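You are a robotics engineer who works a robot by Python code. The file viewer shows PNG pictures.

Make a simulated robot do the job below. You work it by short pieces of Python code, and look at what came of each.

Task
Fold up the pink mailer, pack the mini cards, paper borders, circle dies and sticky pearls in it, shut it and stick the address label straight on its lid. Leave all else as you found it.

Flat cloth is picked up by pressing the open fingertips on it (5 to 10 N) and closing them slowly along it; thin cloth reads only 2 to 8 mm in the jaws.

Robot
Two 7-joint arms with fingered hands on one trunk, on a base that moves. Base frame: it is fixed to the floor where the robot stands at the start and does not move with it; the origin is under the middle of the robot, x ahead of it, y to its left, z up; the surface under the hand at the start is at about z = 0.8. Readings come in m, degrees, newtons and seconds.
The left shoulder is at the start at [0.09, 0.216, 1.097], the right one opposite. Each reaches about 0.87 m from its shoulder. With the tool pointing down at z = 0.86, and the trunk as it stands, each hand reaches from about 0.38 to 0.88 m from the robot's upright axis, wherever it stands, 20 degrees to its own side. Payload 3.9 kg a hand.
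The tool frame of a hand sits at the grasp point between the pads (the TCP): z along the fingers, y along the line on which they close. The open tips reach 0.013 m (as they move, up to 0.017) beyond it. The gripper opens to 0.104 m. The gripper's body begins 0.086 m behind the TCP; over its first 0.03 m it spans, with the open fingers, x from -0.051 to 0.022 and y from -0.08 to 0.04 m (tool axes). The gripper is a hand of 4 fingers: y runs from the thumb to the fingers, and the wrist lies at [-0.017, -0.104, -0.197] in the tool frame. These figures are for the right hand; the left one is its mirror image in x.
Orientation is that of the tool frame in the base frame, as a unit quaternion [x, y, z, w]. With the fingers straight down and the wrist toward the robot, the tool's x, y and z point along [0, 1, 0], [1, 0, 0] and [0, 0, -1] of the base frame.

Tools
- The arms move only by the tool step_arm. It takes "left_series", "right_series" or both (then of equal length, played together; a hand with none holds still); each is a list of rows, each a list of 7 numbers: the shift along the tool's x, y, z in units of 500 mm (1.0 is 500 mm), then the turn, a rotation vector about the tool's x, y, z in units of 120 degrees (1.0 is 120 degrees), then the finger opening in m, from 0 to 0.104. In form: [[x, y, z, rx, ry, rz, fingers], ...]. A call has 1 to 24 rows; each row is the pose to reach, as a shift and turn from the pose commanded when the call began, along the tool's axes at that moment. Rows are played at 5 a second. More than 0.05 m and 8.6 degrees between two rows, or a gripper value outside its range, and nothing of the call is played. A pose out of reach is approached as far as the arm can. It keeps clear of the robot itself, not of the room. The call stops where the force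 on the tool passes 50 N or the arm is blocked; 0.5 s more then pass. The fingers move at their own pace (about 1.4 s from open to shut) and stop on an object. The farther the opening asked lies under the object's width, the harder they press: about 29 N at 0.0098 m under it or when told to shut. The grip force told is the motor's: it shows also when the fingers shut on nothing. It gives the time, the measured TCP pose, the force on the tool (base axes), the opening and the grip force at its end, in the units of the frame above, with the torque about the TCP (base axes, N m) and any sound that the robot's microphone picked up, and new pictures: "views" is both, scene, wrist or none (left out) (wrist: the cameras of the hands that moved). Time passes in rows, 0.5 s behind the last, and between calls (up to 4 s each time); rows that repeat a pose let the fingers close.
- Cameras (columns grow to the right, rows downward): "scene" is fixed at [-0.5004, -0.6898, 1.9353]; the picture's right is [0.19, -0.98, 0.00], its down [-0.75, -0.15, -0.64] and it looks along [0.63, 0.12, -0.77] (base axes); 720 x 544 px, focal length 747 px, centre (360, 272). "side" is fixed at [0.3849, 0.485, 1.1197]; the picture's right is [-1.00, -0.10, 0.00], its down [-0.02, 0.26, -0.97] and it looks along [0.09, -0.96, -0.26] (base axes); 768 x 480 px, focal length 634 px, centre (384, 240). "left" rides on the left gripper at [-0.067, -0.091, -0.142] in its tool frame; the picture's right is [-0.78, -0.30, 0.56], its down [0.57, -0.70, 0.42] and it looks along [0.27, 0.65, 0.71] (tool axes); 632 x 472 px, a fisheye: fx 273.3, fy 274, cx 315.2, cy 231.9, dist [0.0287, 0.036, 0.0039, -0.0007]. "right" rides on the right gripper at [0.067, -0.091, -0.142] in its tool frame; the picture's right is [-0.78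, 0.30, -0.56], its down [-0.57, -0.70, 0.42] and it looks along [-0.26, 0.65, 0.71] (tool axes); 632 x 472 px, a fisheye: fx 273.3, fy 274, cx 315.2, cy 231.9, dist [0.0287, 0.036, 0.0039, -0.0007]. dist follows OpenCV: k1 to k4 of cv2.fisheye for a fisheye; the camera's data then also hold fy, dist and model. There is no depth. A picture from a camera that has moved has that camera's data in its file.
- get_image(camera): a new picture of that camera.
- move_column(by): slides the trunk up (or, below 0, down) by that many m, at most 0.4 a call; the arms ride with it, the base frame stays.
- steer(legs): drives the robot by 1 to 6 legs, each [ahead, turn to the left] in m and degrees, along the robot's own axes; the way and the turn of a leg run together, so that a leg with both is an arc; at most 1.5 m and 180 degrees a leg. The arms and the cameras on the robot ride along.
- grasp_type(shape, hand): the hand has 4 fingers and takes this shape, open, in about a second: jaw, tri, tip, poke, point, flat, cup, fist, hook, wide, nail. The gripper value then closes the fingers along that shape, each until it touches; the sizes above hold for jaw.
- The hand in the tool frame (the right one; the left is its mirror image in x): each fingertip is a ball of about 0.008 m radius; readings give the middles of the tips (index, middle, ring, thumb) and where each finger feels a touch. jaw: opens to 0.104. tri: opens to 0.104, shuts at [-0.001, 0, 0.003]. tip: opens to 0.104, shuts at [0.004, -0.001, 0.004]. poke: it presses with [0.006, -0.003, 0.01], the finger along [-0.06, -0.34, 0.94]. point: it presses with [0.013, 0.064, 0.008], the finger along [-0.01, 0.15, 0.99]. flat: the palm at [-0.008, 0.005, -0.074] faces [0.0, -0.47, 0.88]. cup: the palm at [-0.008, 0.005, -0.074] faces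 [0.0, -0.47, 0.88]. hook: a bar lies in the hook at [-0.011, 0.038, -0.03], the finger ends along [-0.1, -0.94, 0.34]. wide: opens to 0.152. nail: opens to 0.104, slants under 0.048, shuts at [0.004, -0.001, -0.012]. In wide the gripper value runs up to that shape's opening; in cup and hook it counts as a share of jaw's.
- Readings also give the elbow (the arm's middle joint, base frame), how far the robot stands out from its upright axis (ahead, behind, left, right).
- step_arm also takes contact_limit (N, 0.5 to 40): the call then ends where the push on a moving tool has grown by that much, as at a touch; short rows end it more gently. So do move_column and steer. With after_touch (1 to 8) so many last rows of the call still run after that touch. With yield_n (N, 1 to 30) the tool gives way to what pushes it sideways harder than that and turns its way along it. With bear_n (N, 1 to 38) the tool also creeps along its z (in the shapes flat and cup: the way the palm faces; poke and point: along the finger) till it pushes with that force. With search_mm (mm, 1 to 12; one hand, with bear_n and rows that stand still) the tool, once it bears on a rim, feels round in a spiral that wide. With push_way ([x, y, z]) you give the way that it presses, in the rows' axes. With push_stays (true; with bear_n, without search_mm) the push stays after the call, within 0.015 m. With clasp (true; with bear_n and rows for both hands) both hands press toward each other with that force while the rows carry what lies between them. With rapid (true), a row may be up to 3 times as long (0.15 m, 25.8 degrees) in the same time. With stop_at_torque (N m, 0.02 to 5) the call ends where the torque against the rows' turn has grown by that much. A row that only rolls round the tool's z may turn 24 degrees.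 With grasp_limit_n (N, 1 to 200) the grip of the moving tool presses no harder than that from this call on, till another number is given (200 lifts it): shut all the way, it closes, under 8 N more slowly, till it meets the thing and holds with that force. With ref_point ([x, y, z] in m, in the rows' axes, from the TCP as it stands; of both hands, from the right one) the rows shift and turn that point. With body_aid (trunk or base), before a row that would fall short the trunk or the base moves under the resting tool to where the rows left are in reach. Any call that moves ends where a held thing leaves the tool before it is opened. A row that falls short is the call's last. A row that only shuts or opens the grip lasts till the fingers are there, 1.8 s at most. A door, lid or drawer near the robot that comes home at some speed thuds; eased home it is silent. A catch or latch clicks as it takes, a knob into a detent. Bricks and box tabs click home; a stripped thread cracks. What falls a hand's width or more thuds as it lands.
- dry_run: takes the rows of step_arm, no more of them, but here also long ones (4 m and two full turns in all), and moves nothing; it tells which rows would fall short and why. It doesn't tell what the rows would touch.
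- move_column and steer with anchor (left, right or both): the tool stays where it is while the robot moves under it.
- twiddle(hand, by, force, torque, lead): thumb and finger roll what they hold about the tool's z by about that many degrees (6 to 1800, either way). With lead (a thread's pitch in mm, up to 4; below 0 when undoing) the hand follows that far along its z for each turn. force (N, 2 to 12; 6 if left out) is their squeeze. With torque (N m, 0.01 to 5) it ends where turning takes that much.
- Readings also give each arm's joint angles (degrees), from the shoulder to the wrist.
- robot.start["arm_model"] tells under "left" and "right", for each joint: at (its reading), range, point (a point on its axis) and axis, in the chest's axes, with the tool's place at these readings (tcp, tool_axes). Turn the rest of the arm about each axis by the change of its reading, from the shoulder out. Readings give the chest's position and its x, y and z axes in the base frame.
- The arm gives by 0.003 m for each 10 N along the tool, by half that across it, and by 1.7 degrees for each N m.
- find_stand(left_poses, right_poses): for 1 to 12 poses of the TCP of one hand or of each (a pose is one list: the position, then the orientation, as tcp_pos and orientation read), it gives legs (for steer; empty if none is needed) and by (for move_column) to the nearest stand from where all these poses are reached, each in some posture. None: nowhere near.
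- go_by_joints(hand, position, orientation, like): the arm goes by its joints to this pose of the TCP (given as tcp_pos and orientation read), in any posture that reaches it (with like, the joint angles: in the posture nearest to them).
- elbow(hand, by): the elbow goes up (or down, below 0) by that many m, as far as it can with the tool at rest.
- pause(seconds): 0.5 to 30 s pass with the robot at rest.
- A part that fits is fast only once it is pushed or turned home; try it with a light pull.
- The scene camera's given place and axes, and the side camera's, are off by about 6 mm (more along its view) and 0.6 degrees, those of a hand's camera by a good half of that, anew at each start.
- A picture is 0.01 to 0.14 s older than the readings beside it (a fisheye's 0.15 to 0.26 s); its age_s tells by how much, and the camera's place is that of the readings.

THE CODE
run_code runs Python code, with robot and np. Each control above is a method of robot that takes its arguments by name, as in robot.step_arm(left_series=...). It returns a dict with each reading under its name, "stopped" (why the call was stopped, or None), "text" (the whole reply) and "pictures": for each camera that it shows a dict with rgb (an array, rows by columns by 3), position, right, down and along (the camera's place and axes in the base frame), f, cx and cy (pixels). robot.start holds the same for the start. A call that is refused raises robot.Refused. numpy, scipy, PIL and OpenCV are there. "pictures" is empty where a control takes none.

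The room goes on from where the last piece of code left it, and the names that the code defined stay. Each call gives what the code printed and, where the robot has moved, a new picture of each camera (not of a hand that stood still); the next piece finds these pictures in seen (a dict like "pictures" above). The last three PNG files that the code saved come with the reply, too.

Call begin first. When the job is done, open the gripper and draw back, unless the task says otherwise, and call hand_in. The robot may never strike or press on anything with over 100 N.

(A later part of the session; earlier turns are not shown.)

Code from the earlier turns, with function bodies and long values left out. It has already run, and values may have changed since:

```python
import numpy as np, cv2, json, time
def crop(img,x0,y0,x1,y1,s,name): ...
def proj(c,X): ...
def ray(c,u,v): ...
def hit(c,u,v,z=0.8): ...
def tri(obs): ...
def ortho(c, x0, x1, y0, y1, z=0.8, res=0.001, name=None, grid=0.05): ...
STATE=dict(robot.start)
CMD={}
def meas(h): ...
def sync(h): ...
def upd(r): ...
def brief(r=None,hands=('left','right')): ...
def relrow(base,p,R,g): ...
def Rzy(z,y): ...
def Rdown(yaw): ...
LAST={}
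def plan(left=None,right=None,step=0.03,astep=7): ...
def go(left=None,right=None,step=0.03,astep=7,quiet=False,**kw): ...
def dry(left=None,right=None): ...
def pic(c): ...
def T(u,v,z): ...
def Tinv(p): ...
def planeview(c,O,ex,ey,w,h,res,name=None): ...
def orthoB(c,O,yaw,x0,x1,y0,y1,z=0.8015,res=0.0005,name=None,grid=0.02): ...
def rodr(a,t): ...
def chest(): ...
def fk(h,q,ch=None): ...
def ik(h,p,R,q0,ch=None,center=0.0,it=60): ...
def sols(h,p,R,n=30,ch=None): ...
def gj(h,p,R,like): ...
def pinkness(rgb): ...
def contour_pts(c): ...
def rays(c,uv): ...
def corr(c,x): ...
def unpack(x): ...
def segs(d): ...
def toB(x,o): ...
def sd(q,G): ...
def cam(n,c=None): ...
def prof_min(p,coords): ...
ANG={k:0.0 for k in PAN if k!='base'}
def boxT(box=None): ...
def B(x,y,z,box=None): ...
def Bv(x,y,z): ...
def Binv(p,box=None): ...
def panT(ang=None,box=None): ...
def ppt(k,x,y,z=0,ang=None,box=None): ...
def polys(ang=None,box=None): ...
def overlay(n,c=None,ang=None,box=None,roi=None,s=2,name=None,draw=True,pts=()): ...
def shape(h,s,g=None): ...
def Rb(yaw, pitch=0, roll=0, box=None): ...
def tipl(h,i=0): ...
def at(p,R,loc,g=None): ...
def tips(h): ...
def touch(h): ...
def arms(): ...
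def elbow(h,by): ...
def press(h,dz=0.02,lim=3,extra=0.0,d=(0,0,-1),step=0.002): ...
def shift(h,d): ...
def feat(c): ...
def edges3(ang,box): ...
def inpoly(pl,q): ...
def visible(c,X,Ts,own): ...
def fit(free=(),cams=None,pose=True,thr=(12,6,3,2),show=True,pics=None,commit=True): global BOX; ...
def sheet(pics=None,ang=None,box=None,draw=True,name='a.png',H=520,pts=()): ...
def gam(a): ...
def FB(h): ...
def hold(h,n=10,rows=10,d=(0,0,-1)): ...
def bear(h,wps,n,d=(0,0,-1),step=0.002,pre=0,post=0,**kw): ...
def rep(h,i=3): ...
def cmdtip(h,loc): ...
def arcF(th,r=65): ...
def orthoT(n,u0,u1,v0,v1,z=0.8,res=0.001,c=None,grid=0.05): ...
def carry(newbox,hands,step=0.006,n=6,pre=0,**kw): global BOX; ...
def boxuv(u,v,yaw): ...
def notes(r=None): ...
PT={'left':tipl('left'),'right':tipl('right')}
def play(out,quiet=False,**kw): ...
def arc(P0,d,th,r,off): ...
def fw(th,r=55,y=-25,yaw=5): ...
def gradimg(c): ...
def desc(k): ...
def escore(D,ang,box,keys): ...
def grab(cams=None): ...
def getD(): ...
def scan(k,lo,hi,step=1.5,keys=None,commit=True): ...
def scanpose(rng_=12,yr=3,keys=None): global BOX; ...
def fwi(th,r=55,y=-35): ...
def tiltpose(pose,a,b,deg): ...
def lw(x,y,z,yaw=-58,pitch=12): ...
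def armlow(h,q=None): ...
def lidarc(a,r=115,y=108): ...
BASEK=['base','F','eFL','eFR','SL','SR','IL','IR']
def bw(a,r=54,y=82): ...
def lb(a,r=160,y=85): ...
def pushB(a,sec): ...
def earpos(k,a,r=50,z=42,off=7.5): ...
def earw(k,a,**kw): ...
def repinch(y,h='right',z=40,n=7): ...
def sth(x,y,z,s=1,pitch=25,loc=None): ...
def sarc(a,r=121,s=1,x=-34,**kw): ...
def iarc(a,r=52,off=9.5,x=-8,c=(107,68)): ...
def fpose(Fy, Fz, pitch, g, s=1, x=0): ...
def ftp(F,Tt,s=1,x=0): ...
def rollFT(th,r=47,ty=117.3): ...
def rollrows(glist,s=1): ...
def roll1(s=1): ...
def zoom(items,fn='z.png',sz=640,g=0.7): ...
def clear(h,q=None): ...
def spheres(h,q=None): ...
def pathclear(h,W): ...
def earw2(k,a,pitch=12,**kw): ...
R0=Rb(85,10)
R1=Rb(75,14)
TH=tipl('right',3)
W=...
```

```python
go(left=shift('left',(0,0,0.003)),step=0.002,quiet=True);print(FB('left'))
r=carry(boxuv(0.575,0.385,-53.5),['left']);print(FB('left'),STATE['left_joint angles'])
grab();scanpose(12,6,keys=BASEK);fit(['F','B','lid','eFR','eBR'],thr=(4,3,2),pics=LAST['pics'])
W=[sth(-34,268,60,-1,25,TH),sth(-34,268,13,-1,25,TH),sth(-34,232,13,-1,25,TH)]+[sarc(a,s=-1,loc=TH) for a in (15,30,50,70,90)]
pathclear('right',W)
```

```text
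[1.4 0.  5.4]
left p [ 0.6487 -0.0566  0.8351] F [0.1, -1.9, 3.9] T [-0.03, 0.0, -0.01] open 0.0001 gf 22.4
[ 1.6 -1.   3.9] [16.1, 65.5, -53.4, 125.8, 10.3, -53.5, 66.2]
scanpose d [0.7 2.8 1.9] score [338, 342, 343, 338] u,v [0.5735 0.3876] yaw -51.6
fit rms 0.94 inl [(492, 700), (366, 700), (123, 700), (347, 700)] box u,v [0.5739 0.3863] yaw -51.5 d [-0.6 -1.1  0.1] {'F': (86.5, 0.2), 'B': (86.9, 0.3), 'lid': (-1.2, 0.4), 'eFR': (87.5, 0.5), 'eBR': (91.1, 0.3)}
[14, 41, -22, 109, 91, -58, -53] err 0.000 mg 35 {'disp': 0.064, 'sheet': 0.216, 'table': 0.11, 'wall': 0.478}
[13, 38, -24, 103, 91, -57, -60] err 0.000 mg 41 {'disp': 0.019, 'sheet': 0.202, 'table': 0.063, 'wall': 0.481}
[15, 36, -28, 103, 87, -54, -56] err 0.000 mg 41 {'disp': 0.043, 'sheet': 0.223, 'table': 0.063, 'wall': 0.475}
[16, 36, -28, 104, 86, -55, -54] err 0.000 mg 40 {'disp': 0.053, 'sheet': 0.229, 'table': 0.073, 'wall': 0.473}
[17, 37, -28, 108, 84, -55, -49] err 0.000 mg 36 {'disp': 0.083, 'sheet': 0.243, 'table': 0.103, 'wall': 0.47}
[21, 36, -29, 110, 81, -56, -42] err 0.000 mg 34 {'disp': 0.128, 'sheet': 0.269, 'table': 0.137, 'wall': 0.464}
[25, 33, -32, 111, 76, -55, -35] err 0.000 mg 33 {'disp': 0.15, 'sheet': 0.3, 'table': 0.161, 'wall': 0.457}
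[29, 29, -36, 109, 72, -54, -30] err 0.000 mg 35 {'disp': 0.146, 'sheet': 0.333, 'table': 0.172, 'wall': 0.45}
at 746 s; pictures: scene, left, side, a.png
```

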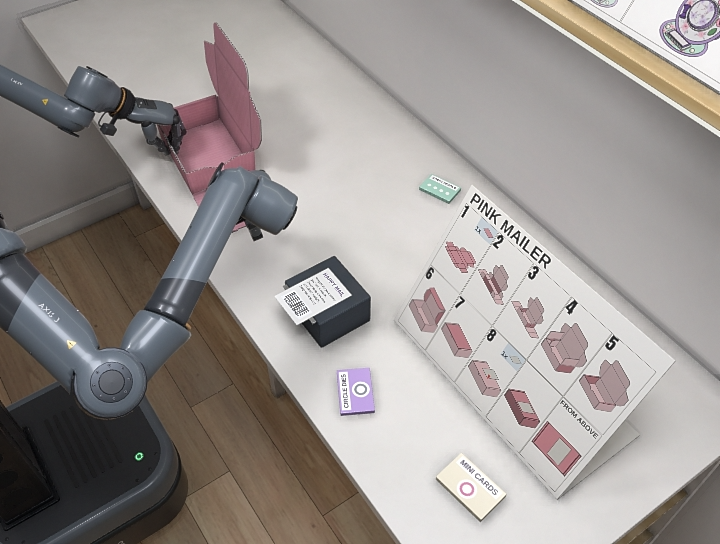

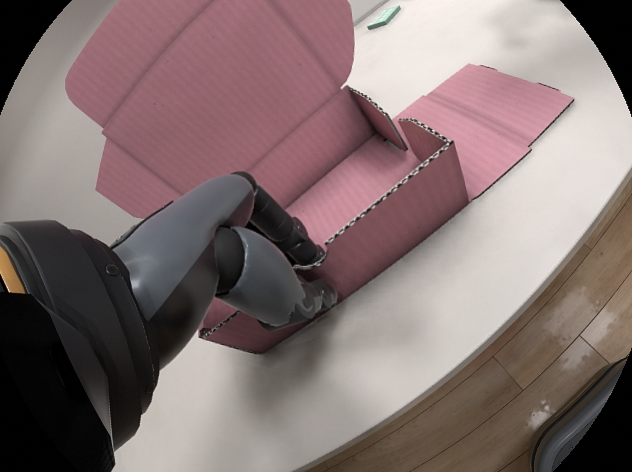

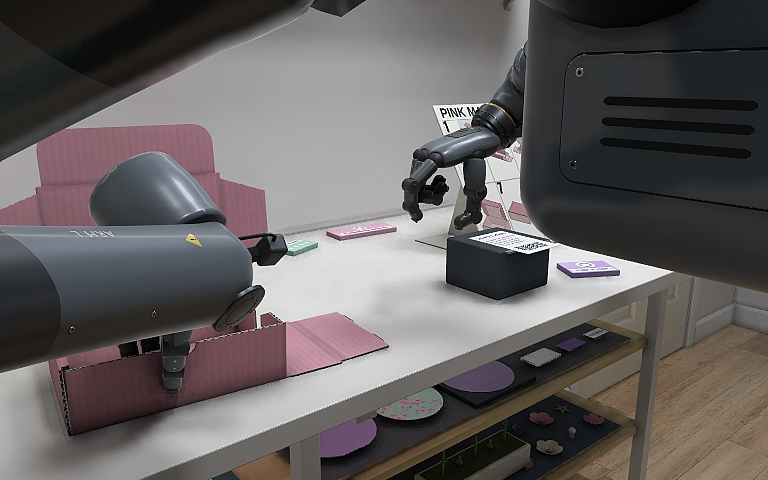

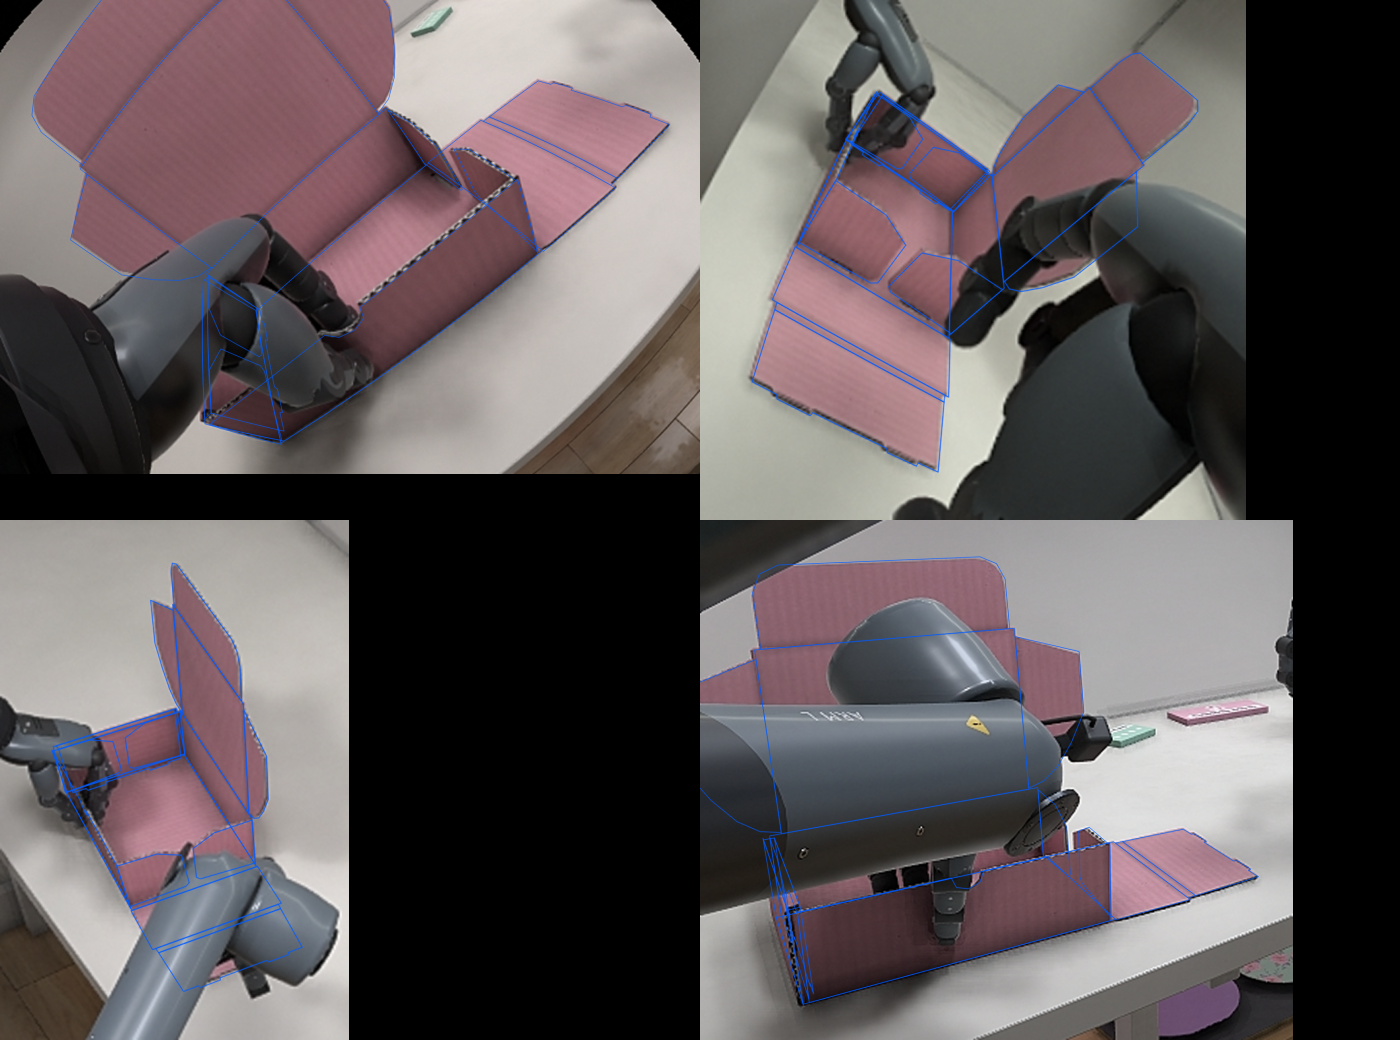

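```python
go(right=[sth(-34,264,70,-1,22,TH)],quiet=True);print(STATE['right_joint angles'],clear('right'))
sync('left');FLAT0=(CMD['left'][0].copy(),CMD['left'][1])
go(left=[tiltpose(FLAT0,(72,-100,0),(72,100,0),d) for d in (4,8,12,16)],step=0.006,quiet=True);print(FB('left'),STATE['left_joint angles'])
grab()
zoom([('right',B(-20,-220,20),150),('side',B(-20,-200,20),90),('left',B(-20,-220,20),90),('scene',B(0,-150,20),70)],g=1)
```

```text
[15.5, 42.1, -23.7, 110.6, 86.9, -59.5, -48.2] {'disp': 0.085, 'sheet': 0.225, 'table': 0.121, 'wall': 0.473}
[-0.1 -0.   0.3] [32.4, 64.7, -52.1, 123.1, 43.3, -68.4, 54.5]
at 750 s; pictures: scene, right, left, side, z.png
```

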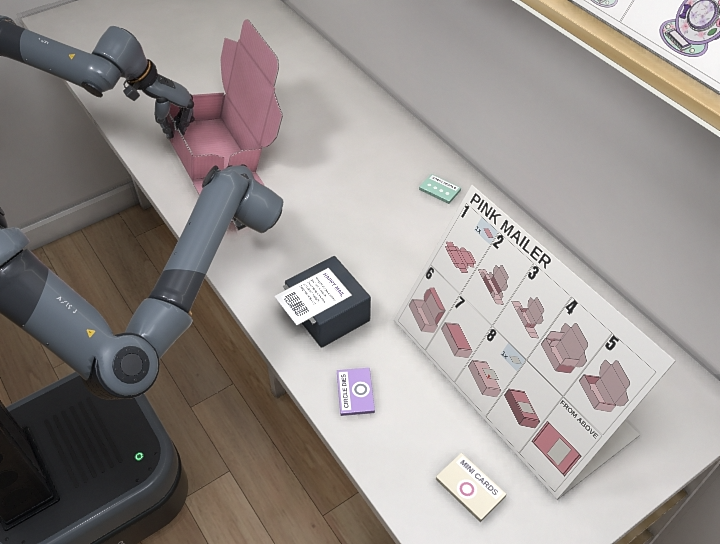

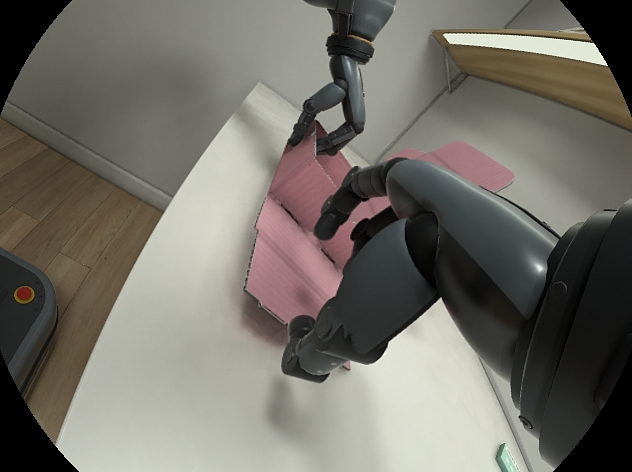

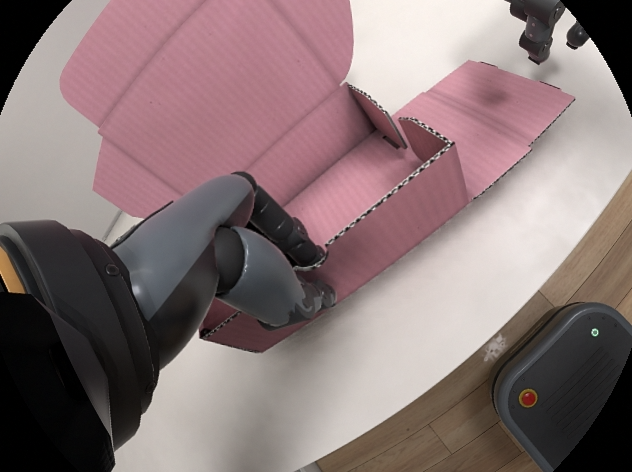

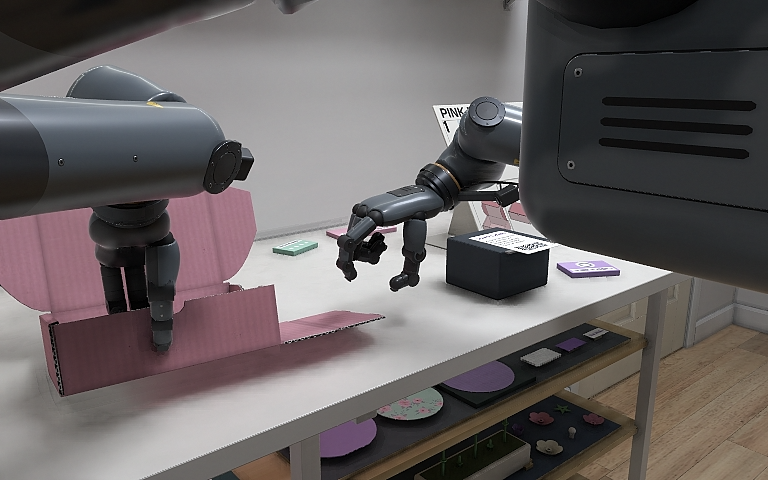

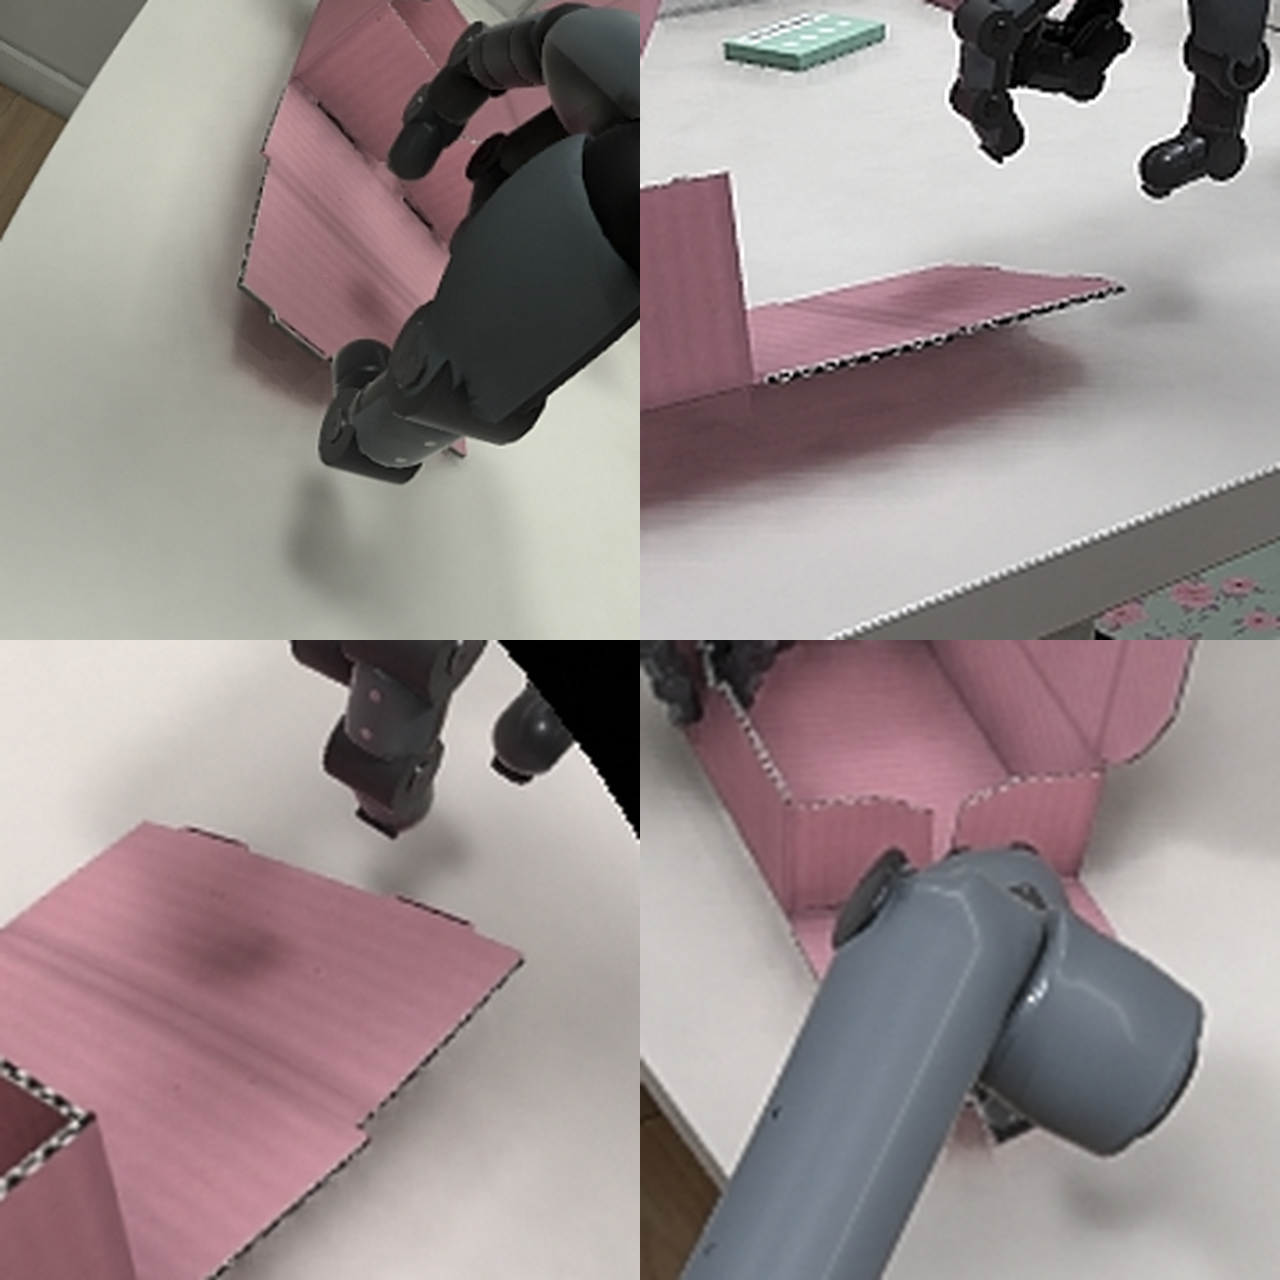

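```python
go(right=[sth(-29,264,40,-1,25,TH),sth(-29,262,15,-1,25,TH)],step=0.008,quiet=True,contact_limit=4);rep('right',3);print(clear('right'))
go(right=[sth(-29,230,15,-1,25,TH)],step=0.006,quiet=True,contact_limit=4);rep('right',3)
grab()
zoom([('right',B(-20,-220,20),150),('side',B(-20,-200,20),90),('left',B(-20,-220,20),90),('scene',B(0,-150,20),70)],g=1)
```

```text
right tip [ -30.6 -267.2   15.7] F [0.4 0.3 0.2] touch None open 0.055 
{'disp': 0.029, 'sheet': 0.205, 'table': 0.068, 'wall': 0.475}
right tip [ -29.6 -235.3   14.2] F [-0.5 -0.1 -0.1] touch None open 0.055
at 755 s; pictures: scene, right, side, z.png
```

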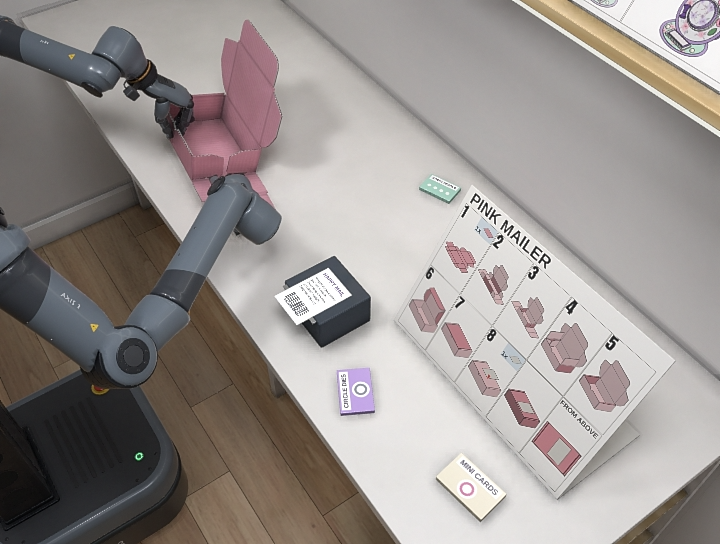

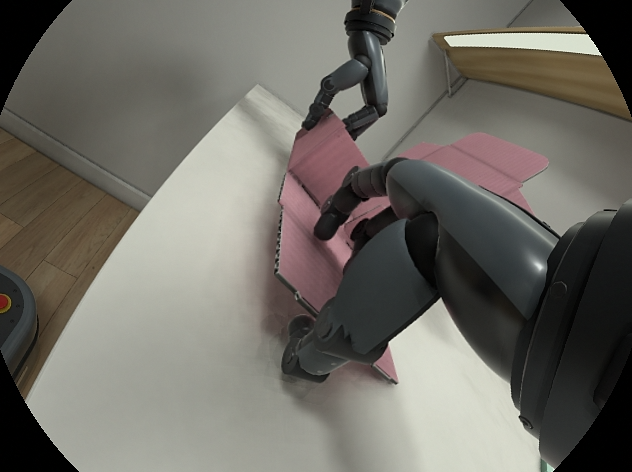

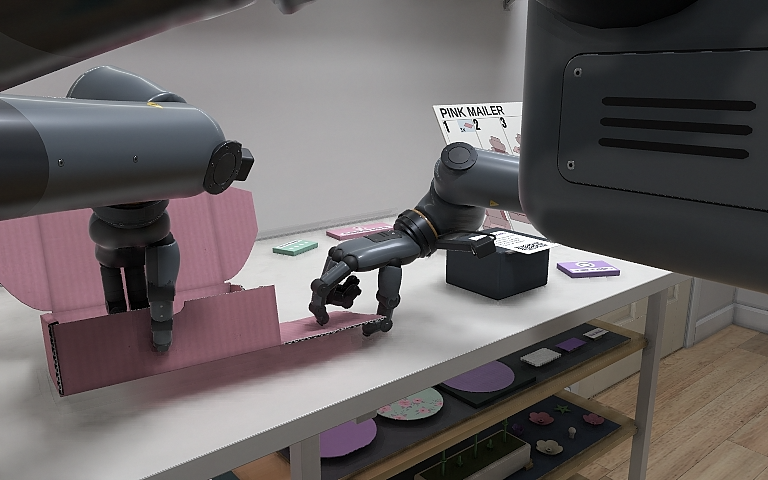

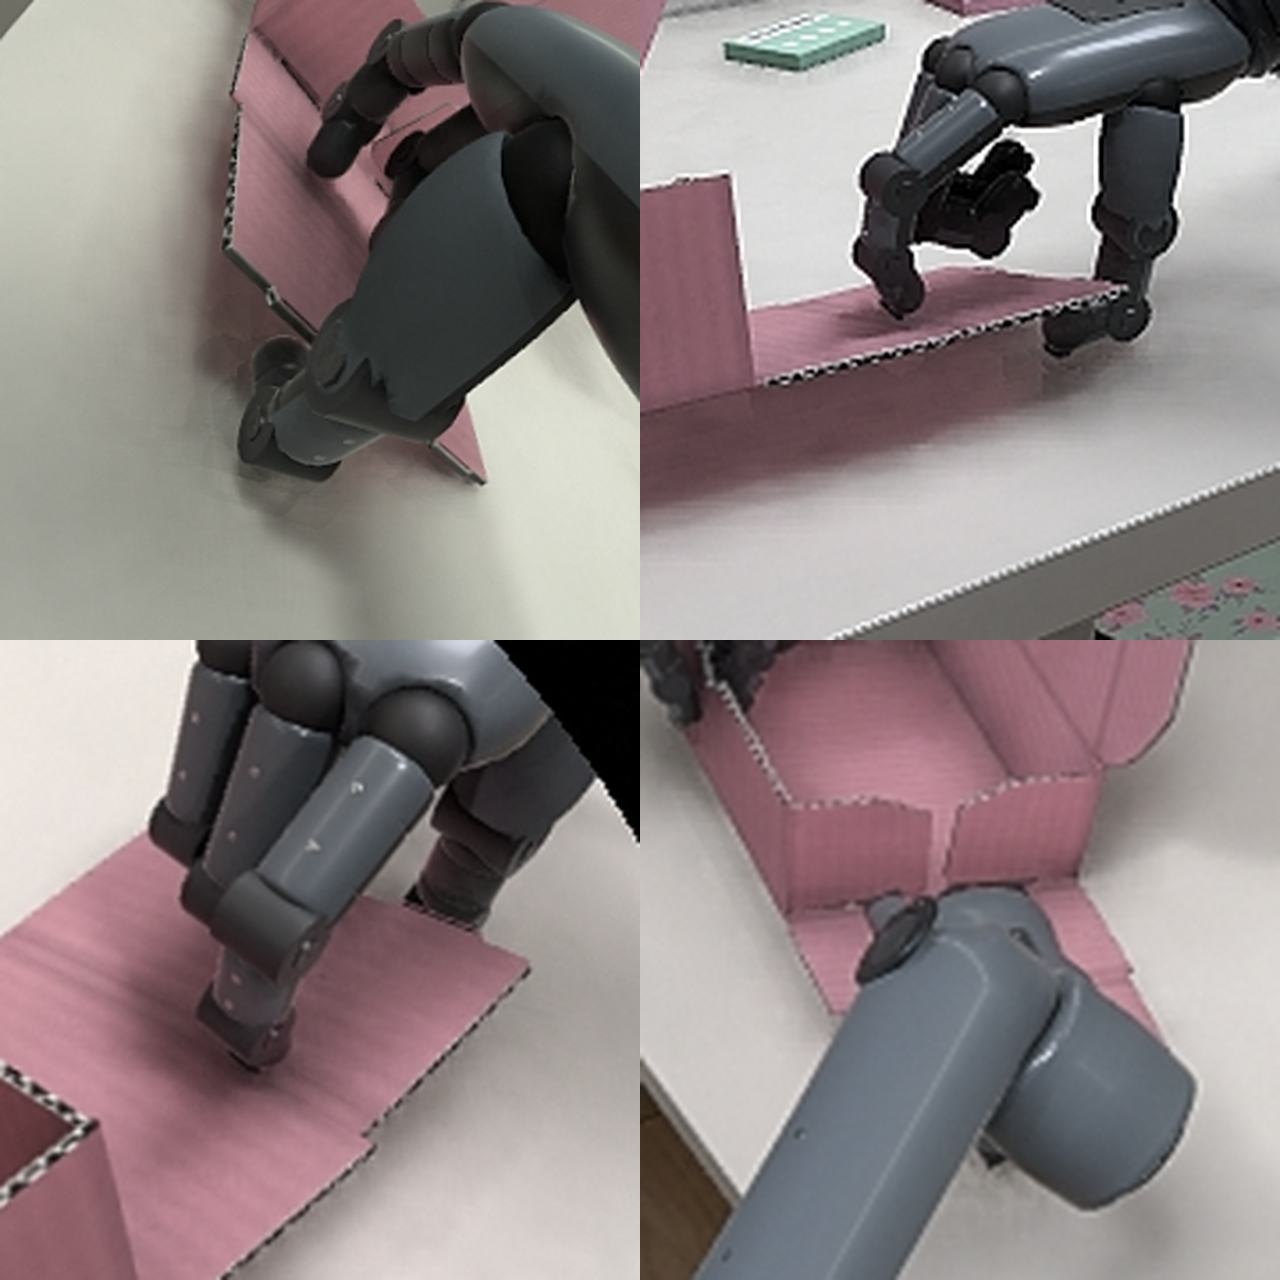

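```python
go(right=[sth(-29,229,15,-1,25,TH)],step=0.006,quiet=True,contact_limit=3);rep('right',3)
go(left=[tiltpose(FLAT0,(72,-100,0),(72,100,0),d) for d in (12,8,4,0)],step=0.006,quiet=True);print(FB('left'))
hold('left',10)
W=[sarc(a,s=-1,loc=TH,x=np.interp(a,[12,60],[-29,-20])) for a in (14,20,28,36,45)]
go(right=W,step=0.008,quiet=True);rep('right',3)
ANG['SR']=40;ANG['rR']=5
grab();scanpose(6,3,keys=BASEK);scan('SR',20,60,keys=['SR']);scan('rR',-5,40);fit(['F','B','SR','rR'],thr=(4,3,2),pics=LAST['pics'])
```

```text
right tip [ -30.4 -235.    14.5] F [0.3 0.2 0.1] touch None open 0.055 
[ 0.4 -0.2  3.2]
hold left [-0.5  1.3 10.6] [-67.3  10.3  32.6] [[-72.5, 10.4, 31.7], [-71.0, 28.3, 34.2], [-72.5, 46.0, 36.2], [-75.4, 18.0, 32.7]] None
right tip [ -23.6 -208.8   79.3] F [-0.7 -0.9  0.4] touch [None, None, None, [-23.7, -203.3, 84.1]] open 0.0549 
scanpose d [ 0.6 -0.7 -1.9] score [324, 324, 324, 324] u,v [0.5748 0.3863] yaw -53.4
scan SR [(41.0, 35.0), (36.5, 32.4), (20.0, 18.0)] median 22.7
scan rR [(2.5, 77.8), (31.0, 48.4), (23.5, 46.5)] median 47.4
fit rms 0.83 inl [(519, 700), (266, 674), (108, 700), (372, 700)] box u,v [0.5747 0.3875] yaw -52.6 d [0.8 0.9 0.9] {'F': (87.0, 0.1), 'B': (86.5, 0.1), 'SR': (34.4, 0.2), 'rR': (15.0, 0.4)}
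at 763 s; pictures: scene, right, left, side, a.png
```

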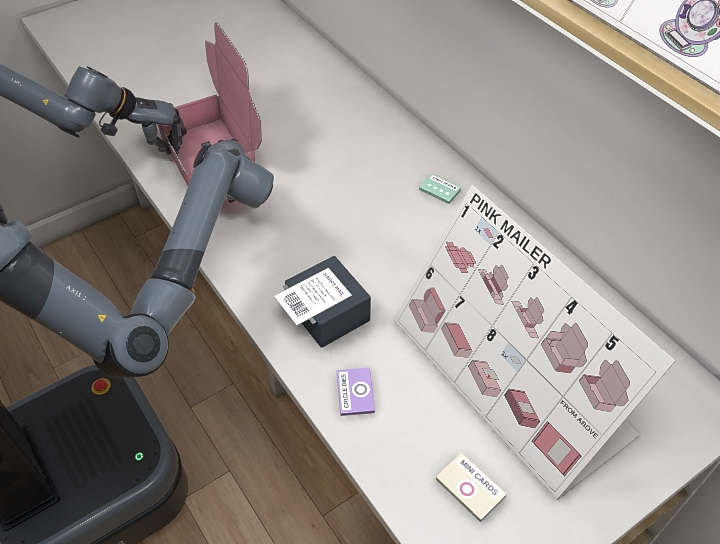

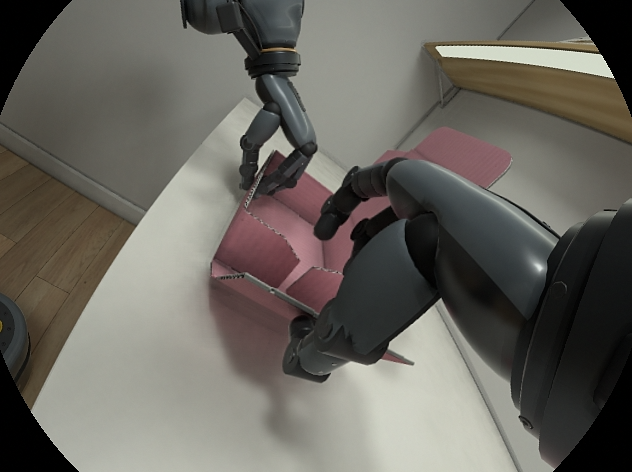

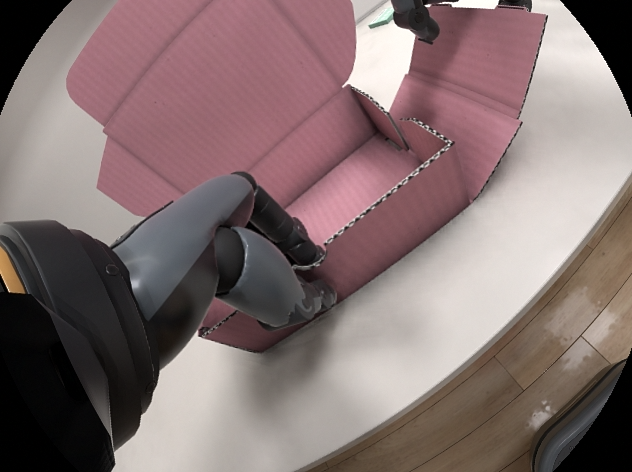

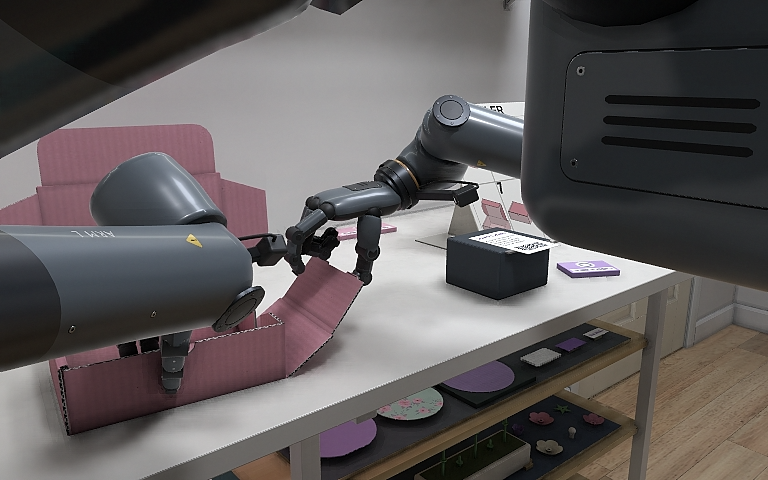

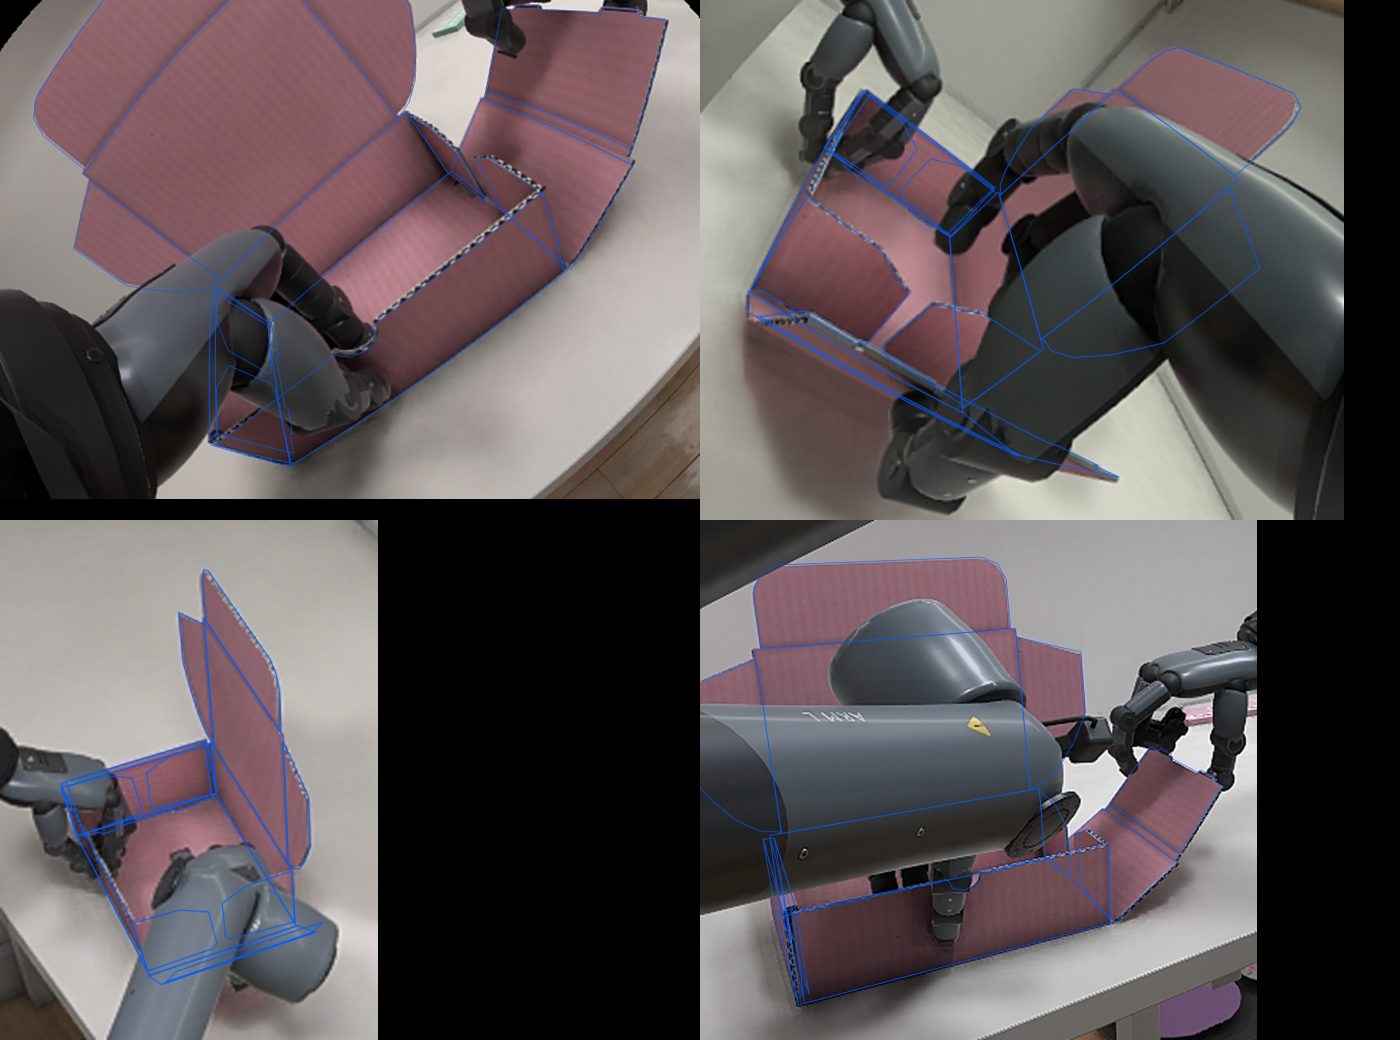

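```python
sync('right')
W=[sarc(a,r=119,s=-1,loc=TH,x=np.interp(a,[12,60],[-29,-20])) for a in (50,58,66,74,82,90,97)]
go(right=W,step=0.008,quiet=True);rep('right',3);print(FB('left'))
ANG['SR']=90;ANG['rR']=15
grab();scan('SR',75,100,keys=['SR']);scan('rR',-5,40);fit(['F','B','SR','rR'],thr=(4,3,2),pics=LAST['pics'])
```

```text
right tip [ -21.8 -108.   119.3] F [-0.4 -0.5 -0.6] touch [None, None, None, [-25.0, -100.4, 112.9]] open 0.0549 
[-0.1  1.7 10.2]
scan SR [(87.0, 56.1), (94.5, 53.0)] median 45.1
scan rR [(14.5, 88.2), (32.5, 71.2)] median 70.2
fit rms 0.79 inl [(402, 700), (325, 700), (76, 700), (255, 700)] box u,v [0.5749 0.3904] yaw -53.7 d [ 2.2  1.9 -1.2] {'F': (88.0, 0.2), 'B': (86.7, 0.0), 'SR': (86.1, 0.2), 'rR': (13.2, 0.4)}
at 767 s; pictures: scene, right, side, a.png
```

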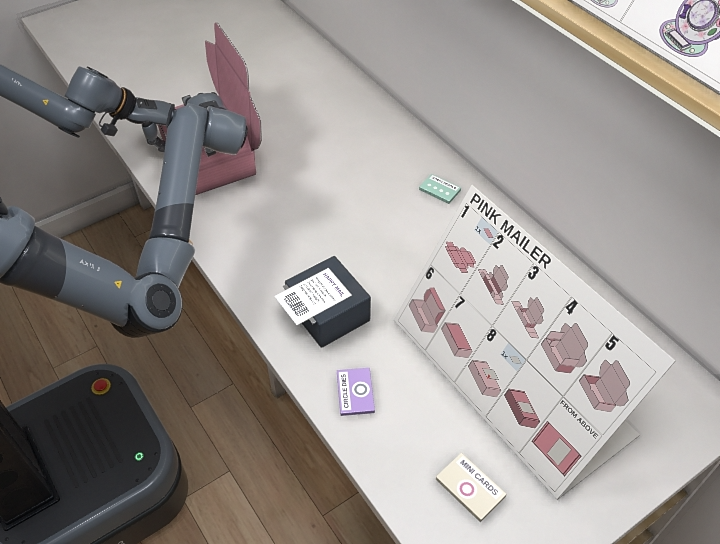

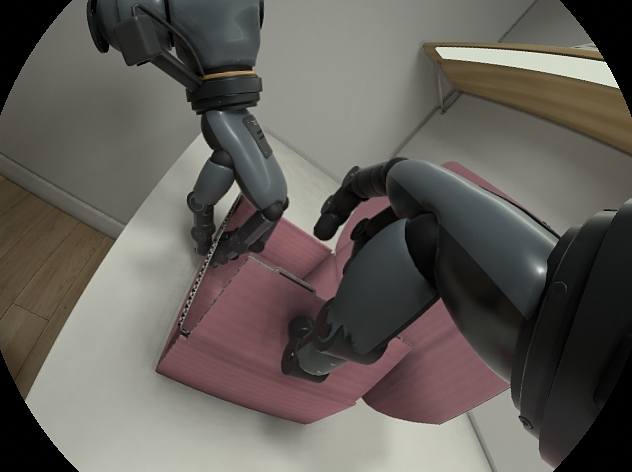

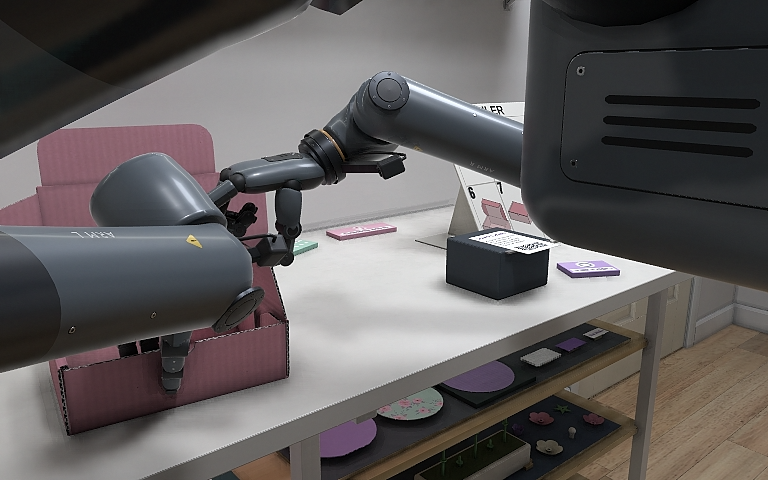

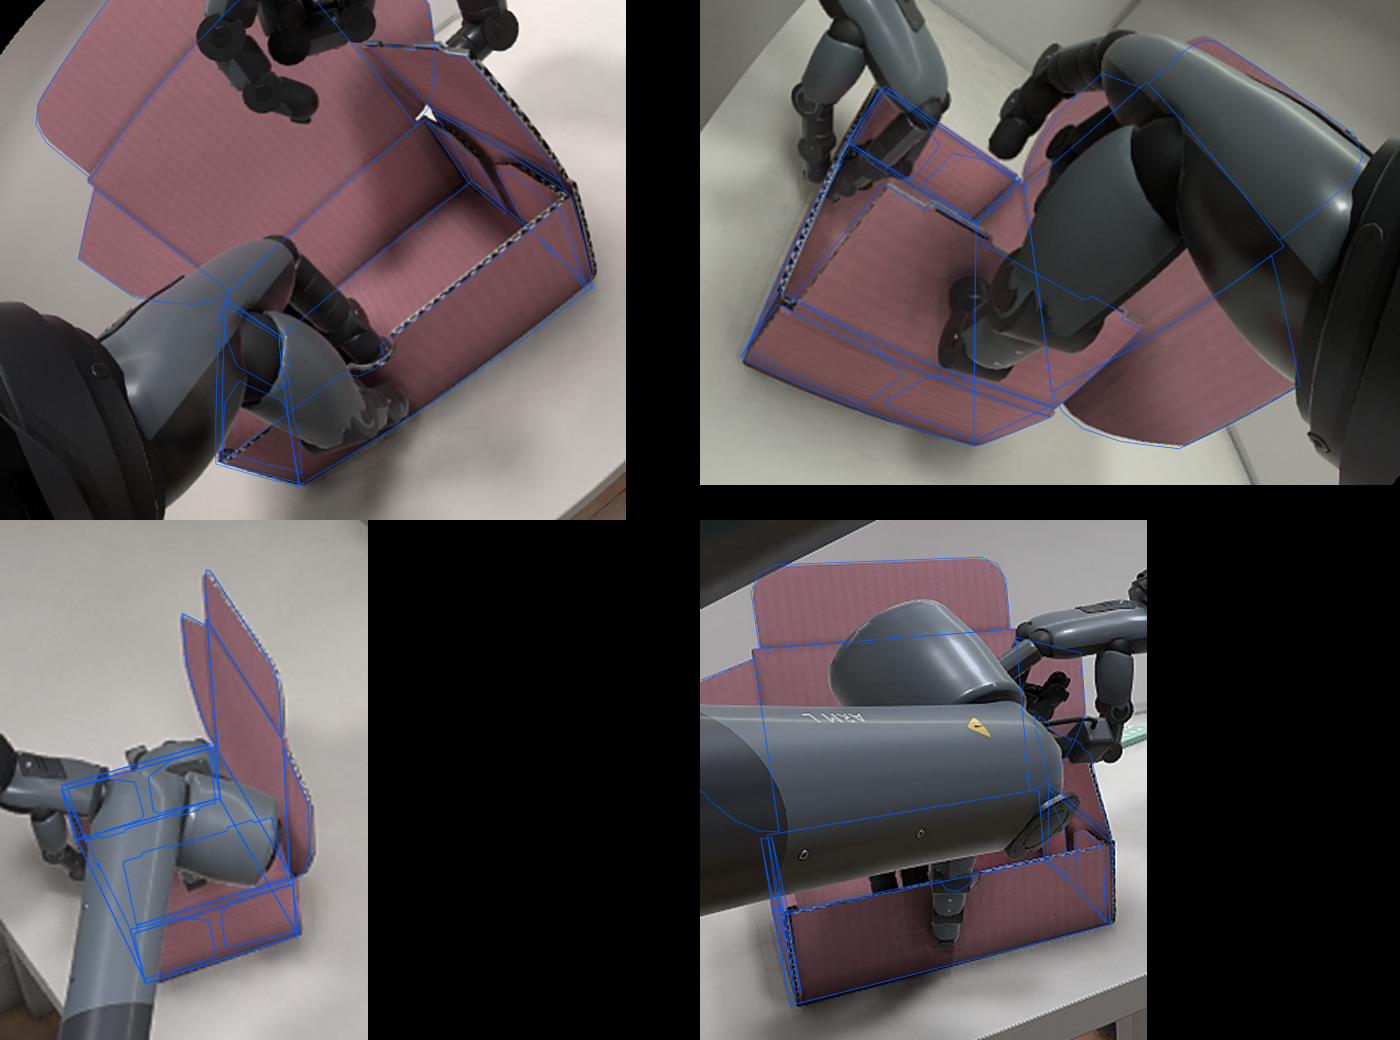

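```python
go(right=[sarc(103,r=118,s=-1,loc=TH,x=-20)],step=0.006,quiet=True);rep('right',3)
upd(robot.pause(seconds=4))
go(right=[sarc(a,r=119,s=-1,loc=TH,x=-20) for a in (90,78,66,58)],step=0.012,quiet=True);rep('right',3)
go(right=[sth(-20,182,165,-1,25,TH),sth(-14,270,170,-1,25,TH)],step=0.02,quiet=True)
shape('right','jaw',0.054)
ANG['SR']=62;ANG['rR']=15
grab();scanpose(6,3,keys=BASEK);scan('SR',45,85,keys=['SR']);scan('rR',-5,40);scan('eFR',75,105);scan('eBR',75,105);fit(['F','B','SR','rR','eFR','eBR'],thr=(4,3,2),pics=LAST['pics'])
```

```text
right tip [-18.7 -98.2 116.8] F [ 1.1 -2.2  0. ] touch [None, None, None, [-23.5, -91.5, 110.2]] open 0.0553 
right tip [ -21.2 -185.6   95. ] F [-0.1 -0.1  0.3] touch None open 0.0553 
right jaw [[0.0104, 0.035, 0.0038], [-0.0116, 0.035, 0.0045], [-0.0331, 0.0346, 0.0003], [0.0004, -0.0349, 0.0033]] 0.0532
scanpose d [-3.8 -2.6  0.7] score [280, 280, 280, 280] u,v [0.574  0.3859] yaw -53.1
scan SR [(67.5, 26.6), (51.0, 17.2), (79.5, 16.7)] median 16.7
scan rR [(-2.0, 57.1), (25.0, 38.2), (40.0, 37.4)] median 36.6
scan eFR [(91.5, 20.9), (85.5, 19.7)] median 18.5
scan eBR [(90.0, 16.6), (102.0, 14.3), (75.0, 10.0)] median 13.6
fit rms 0.81 inl [(487, 700), (288, 700), (85, 700), (303, 700)] box u,v [0.5744 0.3873] yaw -52.4 d [1.3 0.7 0.6] {'F': (87.7, 0.2), 'B': (86.5, 0.1), 'SR': (63.3, 0.2), 'rR': (4.8, 0.4), 'eFR': (85.8, 0.5), 'eBR': (89.5, 0.4)}
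at 780 s; pictures: scene, right, side, a.png
```

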